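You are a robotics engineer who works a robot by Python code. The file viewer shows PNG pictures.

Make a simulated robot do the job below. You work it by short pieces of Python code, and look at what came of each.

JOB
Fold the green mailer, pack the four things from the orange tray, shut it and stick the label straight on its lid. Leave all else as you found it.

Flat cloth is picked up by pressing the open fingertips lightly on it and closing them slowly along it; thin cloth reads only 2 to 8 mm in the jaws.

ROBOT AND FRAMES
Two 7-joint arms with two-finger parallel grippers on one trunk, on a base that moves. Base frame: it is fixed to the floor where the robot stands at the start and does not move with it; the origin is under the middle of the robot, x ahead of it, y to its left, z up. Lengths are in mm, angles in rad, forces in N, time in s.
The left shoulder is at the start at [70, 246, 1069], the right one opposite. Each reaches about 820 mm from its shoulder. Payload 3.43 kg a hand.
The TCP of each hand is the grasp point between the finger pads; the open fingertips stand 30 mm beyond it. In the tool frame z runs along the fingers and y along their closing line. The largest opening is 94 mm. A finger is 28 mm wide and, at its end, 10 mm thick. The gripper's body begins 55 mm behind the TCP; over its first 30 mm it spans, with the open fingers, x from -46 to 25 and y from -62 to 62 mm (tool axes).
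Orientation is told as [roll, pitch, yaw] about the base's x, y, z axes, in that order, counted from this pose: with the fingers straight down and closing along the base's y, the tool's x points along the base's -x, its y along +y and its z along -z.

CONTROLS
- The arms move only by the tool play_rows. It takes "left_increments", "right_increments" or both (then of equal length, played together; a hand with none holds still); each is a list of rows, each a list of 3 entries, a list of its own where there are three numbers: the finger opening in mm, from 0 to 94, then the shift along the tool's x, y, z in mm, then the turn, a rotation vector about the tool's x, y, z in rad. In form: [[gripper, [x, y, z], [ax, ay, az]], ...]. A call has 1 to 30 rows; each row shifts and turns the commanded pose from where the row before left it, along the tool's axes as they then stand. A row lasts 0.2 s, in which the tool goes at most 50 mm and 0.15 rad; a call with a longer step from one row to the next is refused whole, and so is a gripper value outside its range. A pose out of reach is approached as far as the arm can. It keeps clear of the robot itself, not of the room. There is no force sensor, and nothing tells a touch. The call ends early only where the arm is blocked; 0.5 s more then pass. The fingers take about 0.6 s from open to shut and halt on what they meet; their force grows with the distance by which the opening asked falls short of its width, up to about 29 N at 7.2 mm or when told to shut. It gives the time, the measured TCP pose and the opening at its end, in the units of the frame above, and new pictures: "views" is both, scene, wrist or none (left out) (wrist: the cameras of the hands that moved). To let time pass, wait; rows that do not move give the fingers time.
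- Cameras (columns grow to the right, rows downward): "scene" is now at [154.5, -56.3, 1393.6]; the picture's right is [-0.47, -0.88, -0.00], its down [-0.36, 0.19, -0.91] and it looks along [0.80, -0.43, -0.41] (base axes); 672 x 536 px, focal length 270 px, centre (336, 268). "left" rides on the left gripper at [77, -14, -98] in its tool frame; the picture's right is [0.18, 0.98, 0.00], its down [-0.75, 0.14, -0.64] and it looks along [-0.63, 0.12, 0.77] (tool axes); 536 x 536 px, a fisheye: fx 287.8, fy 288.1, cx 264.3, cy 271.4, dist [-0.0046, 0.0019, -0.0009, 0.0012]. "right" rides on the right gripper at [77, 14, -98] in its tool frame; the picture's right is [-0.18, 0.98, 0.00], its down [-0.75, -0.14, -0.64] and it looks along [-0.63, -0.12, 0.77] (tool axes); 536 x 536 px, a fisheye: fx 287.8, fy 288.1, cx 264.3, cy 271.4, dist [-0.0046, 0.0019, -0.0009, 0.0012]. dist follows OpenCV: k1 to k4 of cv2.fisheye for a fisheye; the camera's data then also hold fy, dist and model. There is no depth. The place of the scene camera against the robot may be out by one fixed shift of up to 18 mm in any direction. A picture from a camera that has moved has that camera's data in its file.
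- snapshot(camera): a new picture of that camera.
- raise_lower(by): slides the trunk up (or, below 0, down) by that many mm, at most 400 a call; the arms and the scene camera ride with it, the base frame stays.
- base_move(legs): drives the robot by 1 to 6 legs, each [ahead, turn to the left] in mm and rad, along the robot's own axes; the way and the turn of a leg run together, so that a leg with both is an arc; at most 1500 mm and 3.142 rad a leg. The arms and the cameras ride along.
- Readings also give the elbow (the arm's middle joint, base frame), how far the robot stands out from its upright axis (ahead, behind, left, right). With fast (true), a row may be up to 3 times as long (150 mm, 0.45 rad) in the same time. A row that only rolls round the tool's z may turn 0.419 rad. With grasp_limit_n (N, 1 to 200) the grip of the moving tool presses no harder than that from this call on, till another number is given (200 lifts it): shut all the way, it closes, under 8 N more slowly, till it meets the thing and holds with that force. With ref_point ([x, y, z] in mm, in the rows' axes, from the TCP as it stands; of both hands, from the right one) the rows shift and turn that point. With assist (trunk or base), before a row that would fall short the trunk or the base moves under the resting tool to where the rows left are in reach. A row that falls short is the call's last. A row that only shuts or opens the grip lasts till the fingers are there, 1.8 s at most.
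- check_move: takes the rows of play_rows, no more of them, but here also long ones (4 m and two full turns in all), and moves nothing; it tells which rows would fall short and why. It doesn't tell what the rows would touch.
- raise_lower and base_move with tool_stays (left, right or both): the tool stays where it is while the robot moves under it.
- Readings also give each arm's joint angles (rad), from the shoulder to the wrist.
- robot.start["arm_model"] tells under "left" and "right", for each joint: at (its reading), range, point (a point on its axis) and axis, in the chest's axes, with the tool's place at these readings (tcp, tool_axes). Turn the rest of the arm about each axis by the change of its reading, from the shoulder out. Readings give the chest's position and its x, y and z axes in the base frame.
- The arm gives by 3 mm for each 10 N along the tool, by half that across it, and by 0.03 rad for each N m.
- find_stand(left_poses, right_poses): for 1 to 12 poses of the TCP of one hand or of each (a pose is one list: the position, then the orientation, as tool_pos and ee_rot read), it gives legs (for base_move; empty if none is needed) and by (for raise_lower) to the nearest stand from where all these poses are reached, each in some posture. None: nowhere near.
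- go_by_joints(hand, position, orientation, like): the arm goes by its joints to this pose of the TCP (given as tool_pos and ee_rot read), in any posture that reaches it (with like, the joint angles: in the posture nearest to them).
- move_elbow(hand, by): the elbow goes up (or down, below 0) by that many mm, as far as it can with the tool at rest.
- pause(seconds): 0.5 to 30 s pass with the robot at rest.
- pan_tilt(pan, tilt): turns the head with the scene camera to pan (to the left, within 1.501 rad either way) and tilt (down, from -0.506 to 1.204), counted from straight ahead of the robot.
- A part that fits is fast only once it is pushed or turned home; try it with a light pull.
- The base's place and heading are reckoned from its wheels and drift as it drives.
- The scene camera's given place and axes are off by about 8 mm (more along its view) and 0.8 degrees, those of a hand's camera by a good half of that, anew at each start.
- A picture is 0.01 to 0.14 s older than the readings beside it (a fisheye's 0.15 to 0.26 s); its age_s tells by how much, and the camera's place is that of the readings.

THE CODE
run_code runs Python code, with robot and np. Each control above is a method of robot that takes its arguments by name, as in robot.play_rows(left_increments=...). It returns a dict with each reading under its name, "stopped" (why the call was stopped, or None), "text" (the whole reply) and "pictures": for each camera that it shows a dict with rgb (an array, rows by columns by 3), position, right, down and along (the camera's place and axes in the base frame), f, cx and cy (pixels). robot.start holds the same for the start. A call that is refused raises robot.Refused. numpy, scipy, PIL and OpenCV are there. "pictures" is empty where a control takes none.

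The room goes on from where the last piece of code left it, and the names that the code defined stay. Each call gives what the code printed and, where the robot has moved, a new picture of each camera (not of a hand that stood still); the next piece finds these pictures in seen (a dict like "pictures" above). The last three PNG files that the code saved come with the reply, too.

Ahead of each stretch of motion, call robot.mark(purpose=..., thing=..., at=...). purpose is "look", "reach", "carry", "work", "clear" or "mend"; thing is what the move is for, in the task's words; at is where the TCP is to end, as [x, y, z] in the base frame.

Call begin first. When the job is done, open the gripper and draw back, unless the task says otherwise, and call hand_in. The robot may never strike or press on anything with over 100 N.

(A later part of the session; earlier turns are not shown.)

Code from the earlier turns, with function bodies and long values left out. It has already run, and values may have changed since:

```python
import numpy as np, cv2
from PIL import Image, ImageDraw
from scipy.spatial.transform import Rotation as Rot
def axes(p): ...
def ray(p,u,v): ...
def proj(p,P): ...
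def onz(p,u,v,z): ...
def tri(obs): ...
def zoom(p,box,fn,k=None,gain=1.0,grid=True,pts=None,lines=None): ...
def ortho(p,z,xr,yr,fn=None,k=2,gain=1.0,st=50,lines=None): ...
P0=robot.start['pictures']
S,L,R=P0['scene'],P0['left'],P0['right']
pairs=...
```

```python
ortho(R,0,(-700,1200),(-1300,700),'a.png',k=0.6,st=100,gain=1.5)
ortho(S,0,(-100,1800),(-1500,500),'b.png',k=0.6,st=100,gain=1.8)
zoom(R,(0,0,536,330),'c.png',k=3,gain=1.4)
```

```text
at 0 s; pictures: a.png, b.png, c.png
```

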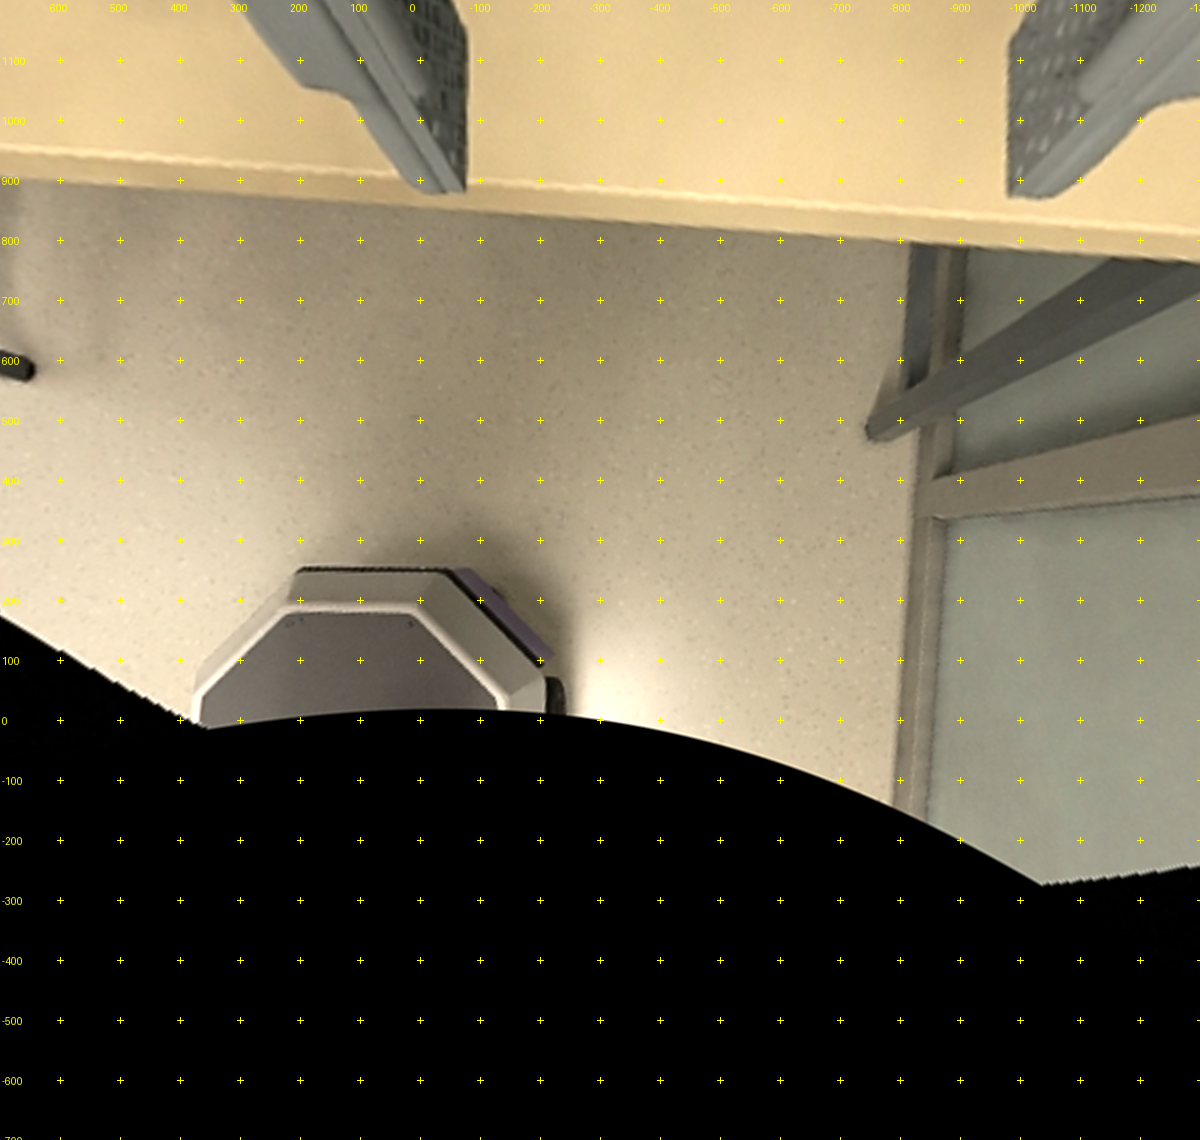

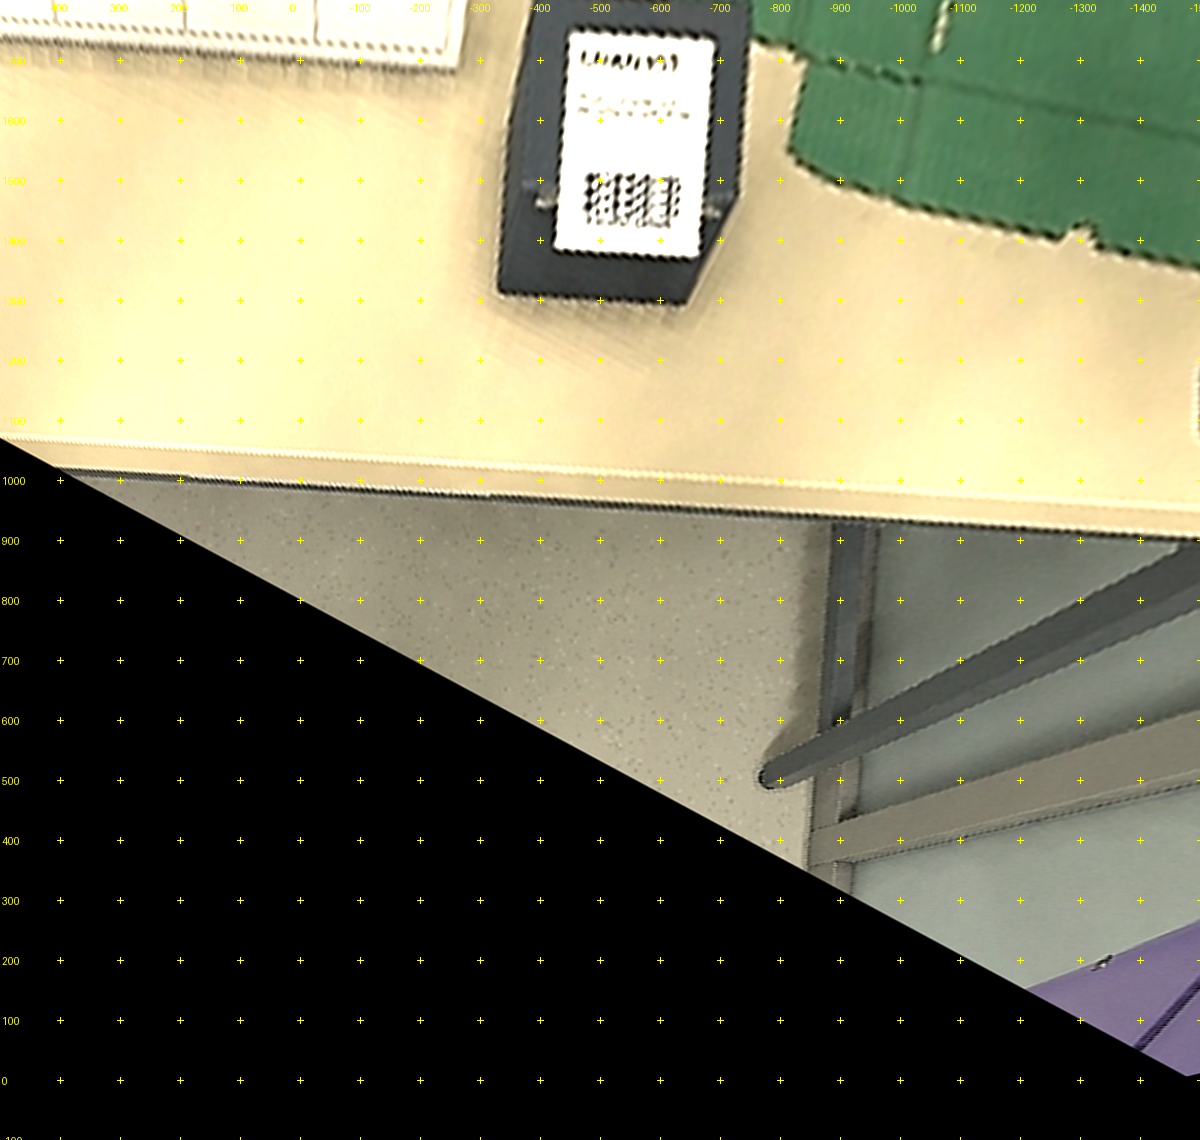

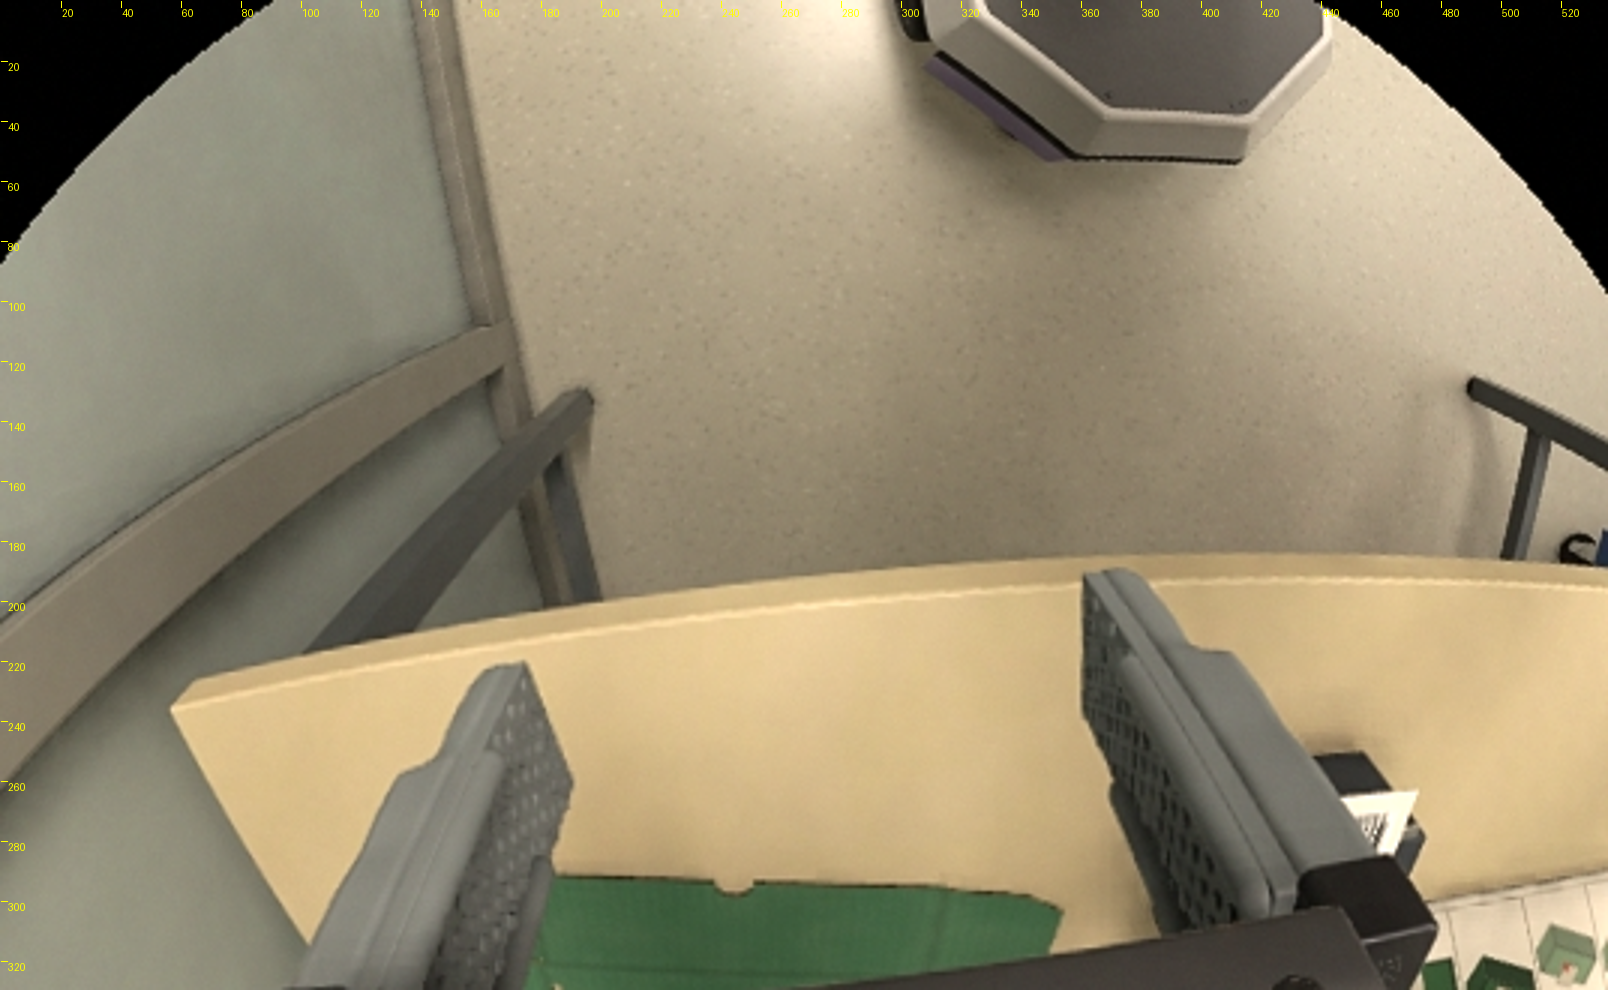

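```python
robot.mark(purpose='look',thing='table edge and orange tray',at=[555.6,-55.1,1088.1])
r=robot.pan_tilt(pan=0.35,tilt=1.05)
P1=r['pictures']; print(r['text'])
print({k:v for k,v in P1['scene'].items() if k!='rgb'})
c=robot.check_move(right_increments=[[94,[-100,100,0],[0,0,0]]])
print(c)
```

```text
t: 1.6
left_tool_pos: [555.6, -55.1, 1088.1]
left_ee_rot: [0.0, -0.001, 0.001]
left_finger_gap: 94.0
left_joint angles: [2.3, -0.3, 0.698, 0.689, 0.316, -1.979, 1.319]
left_elbow: [287.0, 142.5, 1233.8]
right_tool_pos: [364.5, -437.7, 1100.8]
right_ee_rot: [0.0, 0.0, 0.0]
right_finger_gap: 93.8
right_joint angles: [2.96, -0.258, -0.794, 1.887, 0.787, -1.576, -0.394]
right_elbow: [142.3, -191.8, 1346.2]
trunk travel left (down, up): [-649.0, 191.0]
robot x, y, heading: [0.3, -3.2, -0.002]
stands out: [609.0, 272.0, 314.0, 500.0]
chest position: [-0.4, -0.1, 1069.5]
chest axes: [[1.0, 0.0, -0.0001], [0.0, 1.0, 0.0001], [0.0001, -0.0001, 1.0]]
head pan, tilt: [0.351, 1.052]
{'position': array([ 125.8,   27.5, 1328.4]), 'right': array([ 3.437e-01, -9.391e-01, -2.000e-04]), 'down': array([-0.8156, -0.2984, -0.4957]), 'along': array([ 0.4655,  0.1705, -0.8685]), 'f': 269.7, 'cx': 336.0, 'cy': 268.0, 'age_s': 0.035}
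{'stopped': None, 'text': 'every row is in reach', 'every row is in reach': '', 'pictures': {}}
at 2 s; pictures: scene
```

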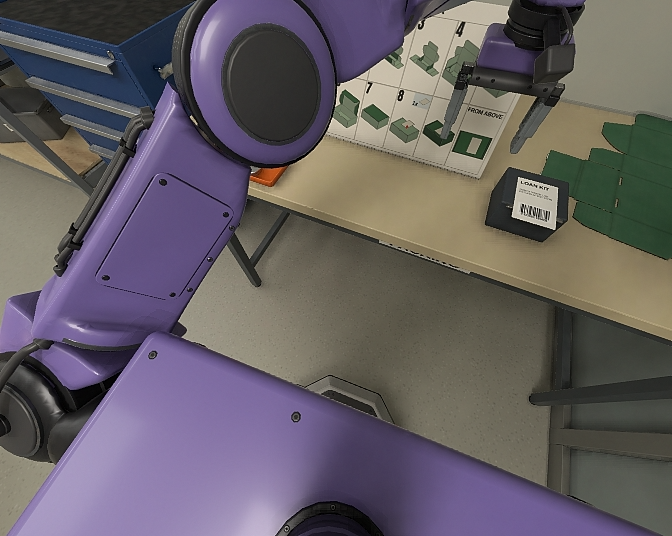

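```python
open('mot.py','w').write('''
from scipy.spatial.transform import Slerp
R0=np.diag([-1.,1,-1])
def RM(rpy): return Rot.from_euler('xyz',rpy).as_matrix()@R0
def RPY(M): return Rot.from_matrix(M@R0).as_euler('xyz')
def Rax(ax,a): ax=np.array(ax,float); return Rot.from_rotvec(ax/np.linalg.norm(ax)*a).as_matrix()
def pose(h,r=None):
    r=r or ST['r']; return np.array(r[h+'_tool_pos'],float),RM(r[h+'_ee_rot'])
def upd(r):
    if 'left_tool_pos' in r: ST['r']=r
    return r
def resync(hs=('left','right')):
    for h in hs: CMD[h]=list(pose(h))+[CMD[h][2] if h in CMD else 94.]
def brief(r=None):
    r=r or ST['r']
    print('t',r['t'],'stopped',r['stopped'],'base',r['robot x, y, heading'],'chest z',r['chest position'][2])
    for h in('left','right'):
        p,M=pose(h,r); e=p-CMD[h][0]; a=Rot.from_matrix(M@CMD[h][1].T).as_rotvec()
        print(' ',h,p,r[h+'_ee_rot'],'gap',r[h+'_finger_gap'],'err',np.round(e,1),np.round(a,3),'elb',r[h+'_elbow'],'q',r[h+'_joint angles'])
def dense(start,wps,v,w):
    # wps: (pos, M or None, grip or None[, speed]); returns fine samples with times
    T=[0.];Ps=[start[0]];Ms=[start[1]];G=[start[2]]
    for wp in wps:
        p=np.array(wp[0],float) if wp[0] is not None else Ps[-1]; M=wp[1] if wp[1] is not None else Ms[-1]
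        g=wp[2] if len(wp)>2 and wp[2] is not None else G[-1]
        vv=wp[3] if len(wp)>3 else v
        a=Rot.from_matrix(Ms[-1].T@M).magnitude()
        dt=max(np.linalg.norm(p-Ps[-1])/vv,a/w,abs(g-G[-1])/200,1e-4)
        T.append(T[-1]+dt);Ps.append(p);Ms.append(M);G.append(g)
    return np.array(T),np.array(Ps),Ms,np.array(G,float)
def sample(D,ts):
    T,Ps,Ms,G=D; ts=np.clip(ts,0,T[-1]); sl=Slerp(T,Rot.from_matrix(np.array(Ms)))
    return [(np.array([np.interp(t,T,Ps[:,i]) for i in range(3)]),sl(t).as_matrix(),float(np.interp(t,T,G))) for t in ts]
def torows(start,S):
    p,M,_=start; rows=[]
    for q,N,g in S:
        rows.append([round(float(np.clip(g,0,94)),2),[float(x) for x in M.T@(q-p)],[float(x) for x in Rot.from_matrix(M.T@N).as_rotvec()]]); p,M=q,N
    return rows
def plan(left=None,right=None,v=200,w=0.65):
    D={h:dense(CMD[h],wp,v,w) for h,wp in(('left',left),('right',right)) if wp}
    Tm=max(d[0][-1] for d in D.values()); n=max(1,int(np.ceil(Tm/0.2)))
    wt=np.ones(n) if n<3 else np.r_[0.5,np.ones(n-1),0.5]
    s=np.cumsum(wt)/wt.sum()
    return {h:sample(d,s*d[0][-1]) for h,d in D.items()}
def play(S,check=False,views=None,**kw):
    rows={h:torows(CMD[h],s) for h,s in S.items()}; n=len(next(iter(rows.values())))
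    if check:
        if n>30:
            idx=np.unique(np.round(np.linspace(0,n-1,30)).astype(int)); rows={h:torows(CMD[h],[s[i] for i in idx]) for h,s in S.items()}
        c=robot.check_move(**{h+'_increments':x for h,x in rows.items()}); print('check',n,'rows:',c['text']); return c
    for i in range(0,n,30):
        a={h+'_increments':x[i:i+30] for h,x in rows.items()}
        if views and i+30>=n: a['views']=views
        r=upd(robot.play_rows(**a,**kw))
        for h in S: CMD[h]=list(S[h][min(i+30,n)-1])
        if r['stopped']:
            print('STOPPED',r['stopped']); resync(list(S)); break
    brief(r); return r
def go(left=None,right=None,v=200,w=0.65,check=False,views=None,**kw):
    return play(plan(left,right,v,w),check,views,**kw)
AM=robot.start['arm_model']
def fk(h,q,r=None,chest=None):
    m=AM[h]; Rr=np.eye(3); t=np.zeros(3); pts=[]
    for i in range(7):
        p=np.array(m['point'][i]); pts.append(Rr@p+t)
        Ri=Rax(m['axis'][i],q[i]-m['at'][i]); t=Rr@(p-Ri@p)+t; Rr=Rr@Ri
    tcp=Rr@np.array(m['tcp'])+t; M=Rr@np.array(m['tool_axes']).T
    if chest is None:
        r=r or ST['r']; chest=(np.array(r['chest position']),np.array(r['chest axes']).T)
    c,C=chest
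    return C@tcp+c,C@M,np.array(pts)@C.T+c
def ik(h,p,M,q0,chest=None,wq=3.):
    from scipy.optimize import least_squares
    rg=np.array(AM[h]['range']); q0=np.clip(q0,rg[:,0]+1e-3,rg[:,1]-1e-3)
    def f(q):
        t,N,_=fk(h,q,chest=chest); return np.r_[t-p,200*Rot.from_matrix(N@M.T).as_rotvec(),wq*(q-q0)]
    s=least_squares(f,q0,bounds=(rg[:,0],rg[:,1]))
    return s.x,np.linalg.norm(s.fun[:6])
def snap(c): return robot.snapshot(camera=c)['pictures'][c]
''')
ST={'r':r}; CMD={}
exec(open('mot.py').read()); resync()
np.set_printoptions(suppress=True,precision=2,linewidth=160)
for z in(1100,1130,1160): print(z,onz(P1['scene'],150,335,z),onz(P1['scene'],400,430,z),onz(P1['scene'],660,530,z))
D0=RM([0,0,0])
go(left=[([420,210,1110],D0)],right=[([370,-150,1110],D0)],check=True)
for h,p in(('left',[420,210,1110]),('right',[370,-150,1110])):
    q,e=ik(h,np.array(p),D0,ST['r'][h+'_joint angles']); print(h,q,e,fk(h,q)[2][3])
```

```text
1100 [ 131.75  198.89 1100.  ] [ 136.99  -17.85 1100.  ] [ 140.36 -183.52 1100.  ]
1130 [ 130.97  176.38 1130.  ] [ 135.52  -11.9  1130.  ] [ 138.45 -155.81 1130.  ]
1160 [ 130.19  153.87 1160.  ] [ 134.05   -5.94 1160.  ] [ 136.54 -128.09 1160.  ]
check 9 rows: right hand would fall short: row 2, 3, 4, 5, 6, 7, 8, 9 (row 2: the arm would meet the robot's body; short by 30.0 mm and 0.0 rad; another posture of the arm reaches the last pose; with assist the robot looks for a place from which the rows are in reach)
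left [ 2.97  0.58  0.55  1.86 -0.04 -1.76  1.16] 0.13538239067743588 [ 137.95  391.34 1312.47]
right [ 2.97 -0.4  -0.08  1.64  1.07 -2.    0.56] 78.83319421535064 [ 144.99 -135.22 1327.87]
at 2 s; pictures: scene
```

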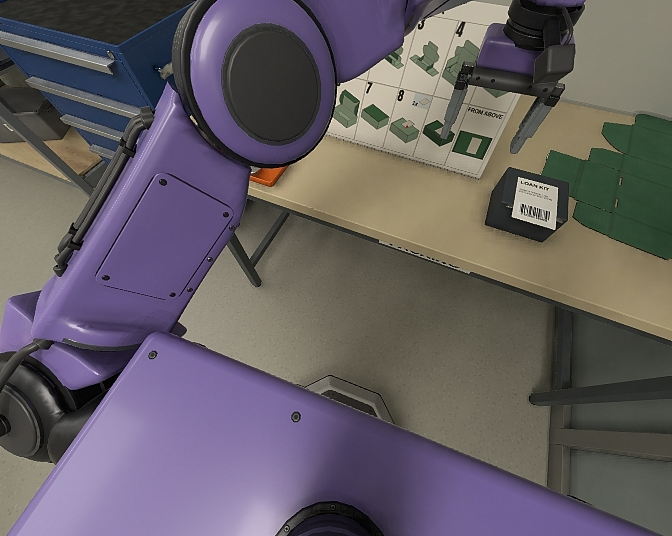

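```python
def chest_at(x,y,hd,z=1069.5): return (np.array([x,y,z],float),Rax([0,0,1],hd))
rng=np.random.default_rng(0)
def sols(h,p,M,chest,n=40):
    rg=np.array(AM[h]['range']); out=[]
    for i in range(n):
        q0=rng.uniform(rg[:,0],rg[:,1]); q,e=ik(h,np.array(p,float),M,q0,chest,wq=0.3)
        if e<1: out.append((q,fk(h,q,chest=chest)[2][3]))
    out.sort(key=lambda a:a[1][2]); return out
import time
t0=time.time()
ch=chest_at(0,0,0)
for p in([450,-120,920],[400,-300,920],[560,-200,920]):
    print(p)
    for q,e in sols('right',p,D0,ch,30): print('  ',q,np.round(e))
print(time.time()-t0)
for p in([420,-200,1040],[400,-200,1000],[450,-150,1060],[380,-250,1020]):
    print(p); go(right=[(p,D0)],check=True)
```

```text
[450, -120, 920]
   [ 1.06  0.57  2.25  1.94 -0.02  2.86  3.  ] [ 303. -382.  960.]
   [ 1.17  0.63  2.12  1.94  0.33  2.57 -3.  ] [ 305. -397.  988.]
   [ 1.24  0.66  2.05  1.94 -0.77 -2.46  2.15] [ 305. -404. 1003.]
   [ 1.3   0.69  1.98  1.94 -0.79 -2.37  2.09] [ 306. -409. 1017.]
   [ 1.35  0.7   1.93  1.94 -0.81 -2.31  2.05] [ 306. -412. 1027.]
   [ 1.41  0.72  1.86  1.94  0.72  2.24 -2.74] [ 305. -415. 1040.]
   [ 1.58  0.74  1.68  1.94 -0.83 -2.06  1.9 ] [ 303. -420. 1075.]
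   [ 1.7   0.74  1.54  1.94  1.05  1.94 -2.58] [ 301. -421. 1099.]
   [ 1.75  0.74  1.49  1.94  1.1   1.9  -2.56] [ 300. -420. 1109.]
   [ 1.84  0.74  1.4   1.94 -0.81 -1.82  1.76] [ 297. -419. 1126.]
   [ 1.89  0.73  1.34  1.94 -0.81 -1.77  1.73] [ 296. -417. 1137.]
   [ 1.98  0.71  1.24  1.94  1.32  1.69 -2.49] [ 293. -413. 1155.]
   [ 2.04  0.69  1.17  1.94 -0.77 -1.63  1.64] [ 290. -409. 1169.]
   [-0.97  2.51 -2.12  1.94 -0.73 -1.51  1.55] [ 283. -398. 1198.]
   [ 2.33  0.54  0.85  1.94 -0.64 -1.35  1.42] [ 272. -376. 1235.]
   [ 2.48  0.4   0.68  1.94 -0.51 -1.18  1.25] [ 257. -342. 1271.]
   [ 2.5   0.38  0.65  1.94 -0.48 -1.16  1.23] [ 254. -337. 1276.]
   [ 2.6   0.22  0.52  1.94  2.29  1.04 -2.67] [ 238. -296. 1302.]
   [ 2.82 -0.4   0.15  1.94  0.7  -0.99  0.25] [ 182. -129. 1311.]
   [ 2.76 -0.15  0.28  1.94  0.28 -0.92  0.54] [ 202. -196. 1324.]
[400, -300, 920]
   [ 0.92  1.3   2.39  2.21 -0.76 -2.29  1.67] [ 160. -520. 1029.]
   [ 1.28  1.36  2.01  2.2  -0.79 -2.14  1.57] [ 155. -524. 1057.]
   [ 1.62  1.38  1.64  2.2   0.97  2.05 -3.  ] [ 153. -525. 1076.]
   [ 1.72  1.38  1.54  2.2  -0.8  -2.02  1.5 ] [ 152. -525. 1081.]
   [-0.66  1.84 -2.41  2.21 -0.81 -1.79  1.36] [ 147. -520. 1133.]
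   [-0.52  1.9  -2.57  2.21 -0.8  -1.71  1.31] [ 145. -515. 1151.]
   [ 2.73  1.17  0.44  2.2  -0.79 -1.62  1.25] [ 144. -508. 1173.]
   [ 2.85  1.03  0.28  2.2   1.55  1.46 -2.84] [ 142. -490. 1211.]
   [ 2.9   0.9   0.19  2.21 -0.7  -1.33  1.04] [ 142. -469. 1242.]
   [ 2.94  0.71  0.09  2.21 -0.59 -1.15  0.87] [ 143. -433. 1280.]
   [ 2.94  0.69  0.08  2.21 -0.57 -1.13  0.85] [ 143. -428. 1285.]
   [ 2.95  0.58  0.04  2.2   2.09  1.05 -2.96] [ 145. -404. 1302.]
   [ 2.95  0.52  0.01  2.2   2.18  1.   -3.  ] [ 147. -389. 1312.]
   [ 2.8  -0.4  -0.35  2.21 -2.74  0.98  2.17] [ 186. -142. 1315.]
   [ 2.8  -0.4  -0.35  2.21 -2.74  0.98  2.17] [ 186. -142. 1315.]
   [ 2.8  -0.4  -0.35  2.2   0.93 -0.98 -0.44] [ 186. -142. 1315.]
   [ 2.84 -0.3  -0.29  2.2  -2.86  0.92  2.31] [ 180. -170. 1328.]
   [ 2.84 -0.28 -0.29  2.2   0.74 -0.91 -0.34] [ 179. -174. 1329.]
   [ 2.86 -0.21 -0.25  2.2   0.62 -0.87 -0.26] [ 175. -194. 1336.]
   [ 2.94  0.22 -0.09  2.2   2.62  0.85  3.  ] [ 156. -312. 1340.]
   [ 2.94  0.22 -0.09  2.2   2.62  0.85  3.  ] [ 156. -312. 1340.]
   [ 2.93  0.11 -0.13  2.2   2.81  0.83  2.86] [ 160. -281. 1344.]
[560, -200, 920]
   [1.29 0.66 2.07 1.52 0.42 2.4  3.  ] [ 309. -403. 1016.]
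   [1.29 0.66 2.07 1.52 0.42 2.4  3.  ] [ 309. -403. 1016.]
   [1.29 0.66 2.07 1.52 0.42 2.4  3.  ] [ 309. -403. 1016.]
   [1.29 0.66 2.07 1.52 0.42 2.4  3.  ] [ 309. -403. 1016.]
   [ 1.41  0.7   1.9   1.52 -0.9  -2.24  1.59] [ 308. -411. 1042.]
   [ 1.67  0.73  1.55  1.52 -0.85 -1.98  1.44] [ 304. -417. 1092.]
   [ 1.85  0.71  1.3   1.52  1.22  1.81 -2.93] [ 301. -413. 1128.]
   [-1.15  2.47 -2.04  1.52 -0.72 -1.68  1.26] [ 298. -405. 1157.]
   [ 2.03  0.65  1.05  1.52  1.46  1.64 -2.9 ] [ 297. -401. 1166.]
   [ 2.15  0.58  0.87  1.52  1.64  1.52 -2.9 ] [ 293. -387. 1192.]
   [-0.98  2.57 -2.29  1.52 -0.6  -1.51  1.12] [ 293. -385. 1195.]
   [ 2.2   0.54  0.78  1.52 -0.56 -1.46  1.08] [ 291. -377. 1206.]
   [ 2.32  0.41  0.57  1.52  2.    1.32 -2.95] [ 286. -347. 1236.]
   [ 2.37  0.33  0.47  1.52 -0.29 -1.25  0.83] [ 283. -327. 1251.]
   [ 2.45 -0.4  -0.26  1.52  0.89 -1.22  0.08] [ 265. -140. 1258.]
   [ 2.46 -0.32 -0.18  1.52  0.76 -1.18  0.14] [ 266. -159. 1266.]
   [ 2.47  0.02  0.14  1.52  0.18 -1.12  0.48] [ 273. -246. 1278.]
   [ 2.48 -0.07  0.06  1.52  2.86  1.12  2.92] [ 271. -223. 1279.]
   [ 2.48 -0.05  0.08  1.52  0.29 -1.12  0.41] [ 271. -230. 1279.]
26.324626445770264
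[420, -200, 1040]
check 8 rows: right hand would fall short: row 2, 3, 4, 5, 6, 7, 8 (row 2: the arm would meet the robot's body; short by 20.0 mm and 0.0 rad; another posture of the arm reaches the last pose; with assist the robot looks for a place from which the rows are in reach)
[400, -200, 1000]
check 8 rows: right hand would fall short: row 2, 3, 4, 5, 6, 7, 8 (row 2: the arm would meet the robot's body; short by 22.0 mm and 0.0 rad; another posture of the arm reaches the last pose; with assist the robot looks for a place from which the rows are in reach)
[450, -150, 1060]
check 9 rows: right hand would fall short: row 2, 3, 4, 5, 6, 7, 8, 9 (row 2: the arm would meet the robot's body; short by 20.0 mm and 0.0 rad; another posture of the arm reaches the last pose; with assist the robot looks for a place from which the rows are in reach)
[380, -250, 1020]
check 7 rows: right hand would fall short: row 2, 3, 4, 5, 6, 7 (row 2: the arm would meet the robot's body; short by 20.0 mm and 0.0 rad; another posture of the arm reaches the last pose; with assist the robot looks for a place from which the rows are in reach)
at 2 s; pictures: scene
```

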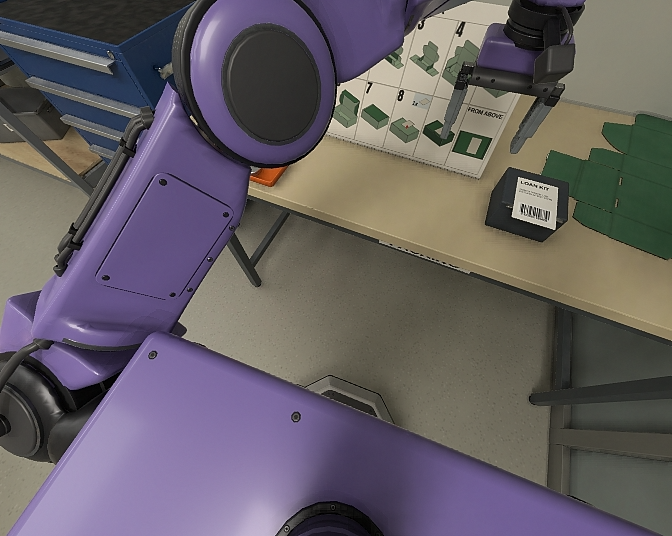

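```python
for wps in ([[440,-400,1060],[470,-250,1040],[470,-100,1030]],[[470,-380,1050],[500,-250,1040],[500,-100,1040]],[[440,-400,1060],[450,-250,1030],[450,-150,1020]]):
    print(wps); go(right=[(p,D0) for p in wps],left=[([440,190,1060],D0)],check=True)
S1=P1['scene']
zoom(S1,(325,0,545,190),'a.png',k=6,gain=1.3)
zoom(S,(150,240,280,400),'b.png',k=7,gain=1.3)
zoom(L,(160,230,450,360),'c.png',k=5,gain=1.1)
```

```text
[[440, -400, 1060], [470, -250, 1040], [470, -100, 1030]]
check 11 rows: every row is in reach
[[470, -380, 1050], [500, -250, 1040], [500, -100, 1040]]
check 12 rows: every row is in reach
[[440, -400, 1060], [450, -250, 1030], [450, -150, 1020]]
check 10 rows: right hand would fall short: row 8, 9, 10 (row 8: the arm would meet the robot's body; short by 36.0 mm and 0.0 rad; another posture of the arm reaches the last pose; with assist the robot looks for a place from which the rows are in reach)
at 2 s; pictures: scene, a.png, b.png, c.png
```

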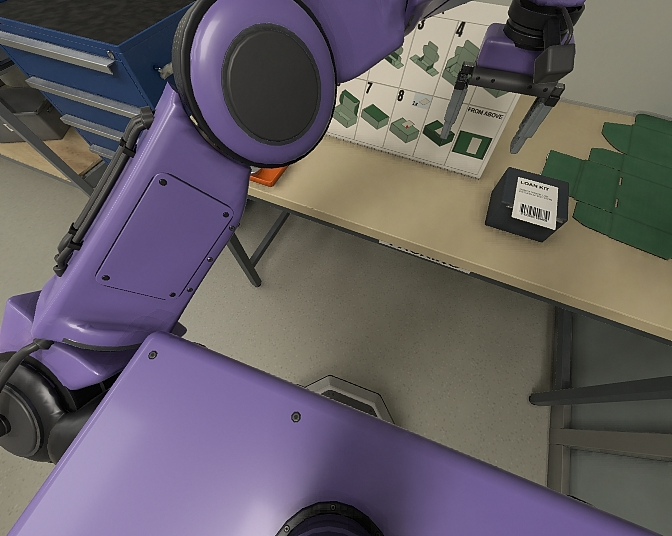

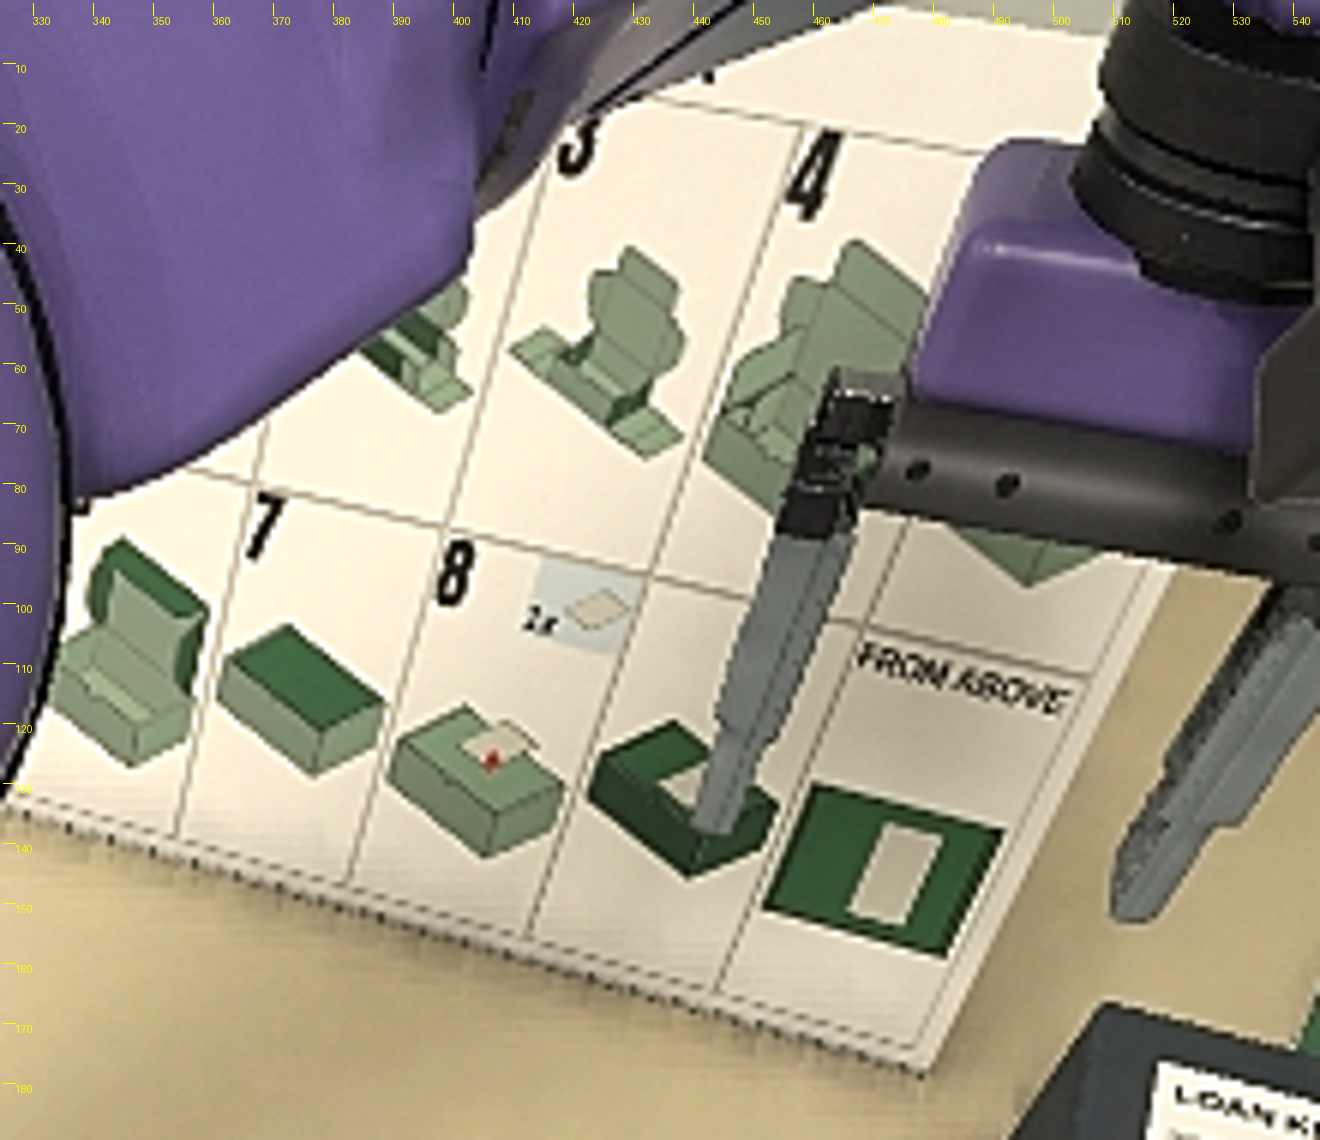

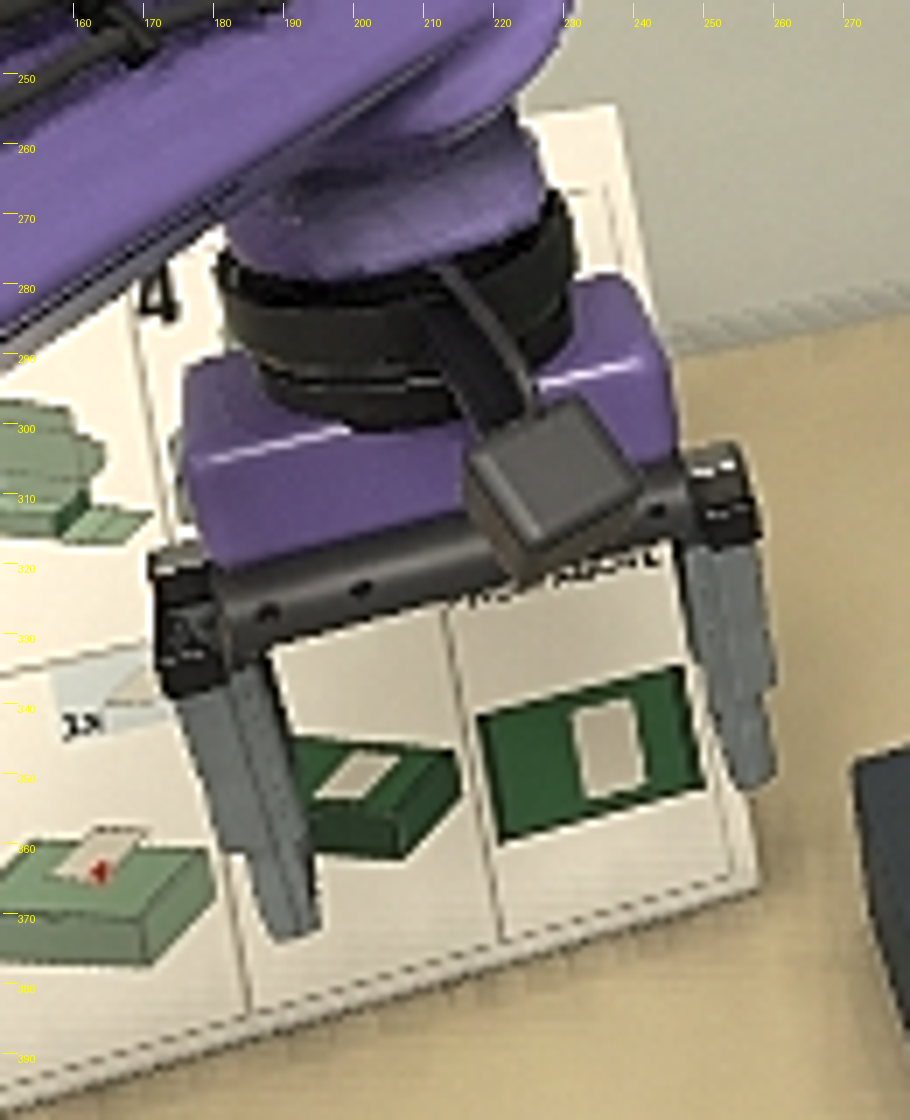

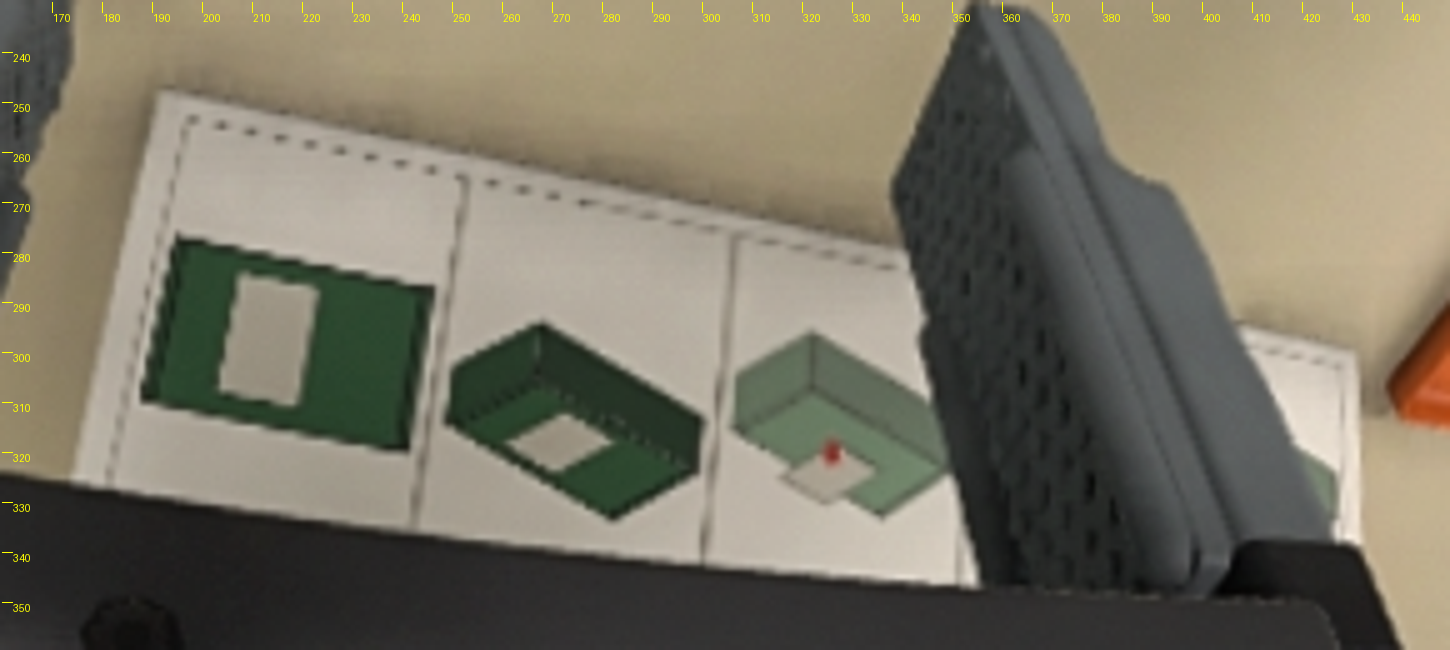

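```python
robot.mark(purpose='reach',thing='green mailer',at=[470,-120,1030])
r=go(right=[(p,D0) for p in ([440,-400,1060],[470,-260,1040],[475,-160,1030])],left=[([440,220,1040],D0)])
robot.mark(purpose='look',thing='folding instructions',at=[440,220,1040])
r=upd(robot.pan_tilt(pan=0.1,tilt=0.55))
P2={c:snap(c) for c in('scene','left','right')}
```

```text
t 4.1 stopped None base [0.3, -3.2, -0.002] chest z 1069.5
  left [ 438.7  218.2 1037.5] [0.0, -0.003, 0.001] gap 94.0 err [-1.3 -1.8 -2.5] [ 0. -0.  0.] elb [152.0, 369.6, 1319.5] q [2.923, 0.487, 0.391, 1.946, -0.152, -1.447, 0.958]
  right [ 477.5 -159.4 1030.7] [-0.001, 0.0, 0.0] gap 93.8 err [2.5 0.6 0.7] [-0.  0.  0.] elb [165.1, -195.3, 1336.9] q [2.908, -0.164, 0.131, 1.768, 0.511, -1.325, 0.476]
at 5 s; pictures: scene, right, left
```

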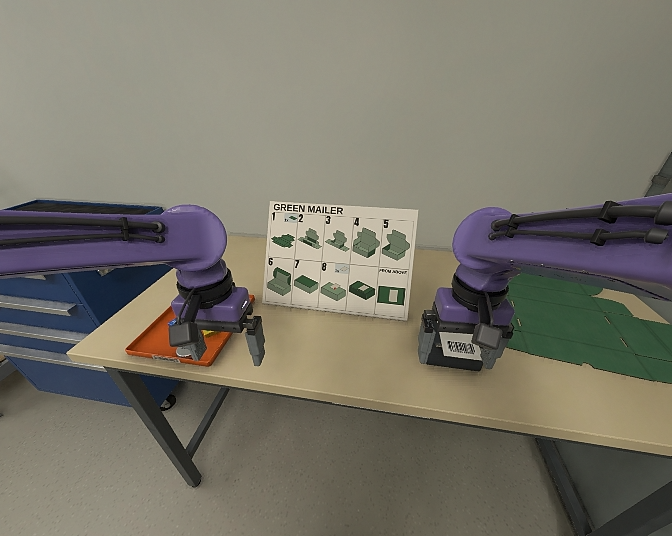

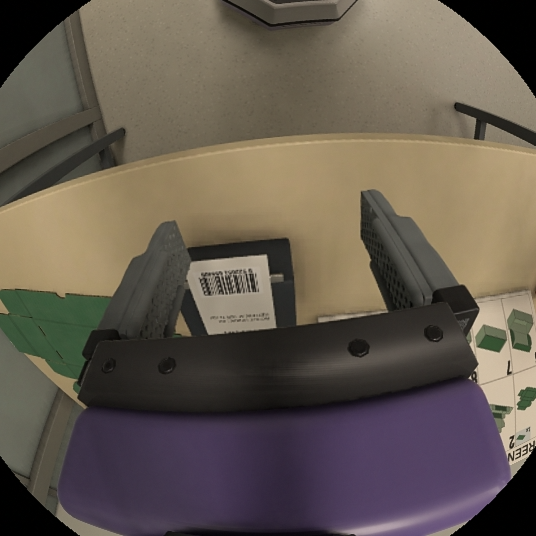

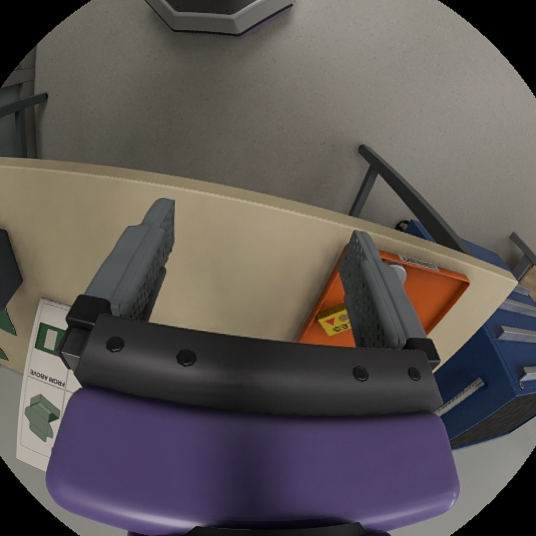

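```python
zoom(P2['scene'],(255,195,425,325),'a.png',k=9,gain=1.2,grid=False)
zoom(P2['right'],(0,270,120,400),'b.png',k=9,gain=1.6)
zoom(P2['scene'],(500,260,672,400),'c.png',k=8,gain=1.5)
```

```text
at 5 s; pictures: a.png, b.png, c.png
```

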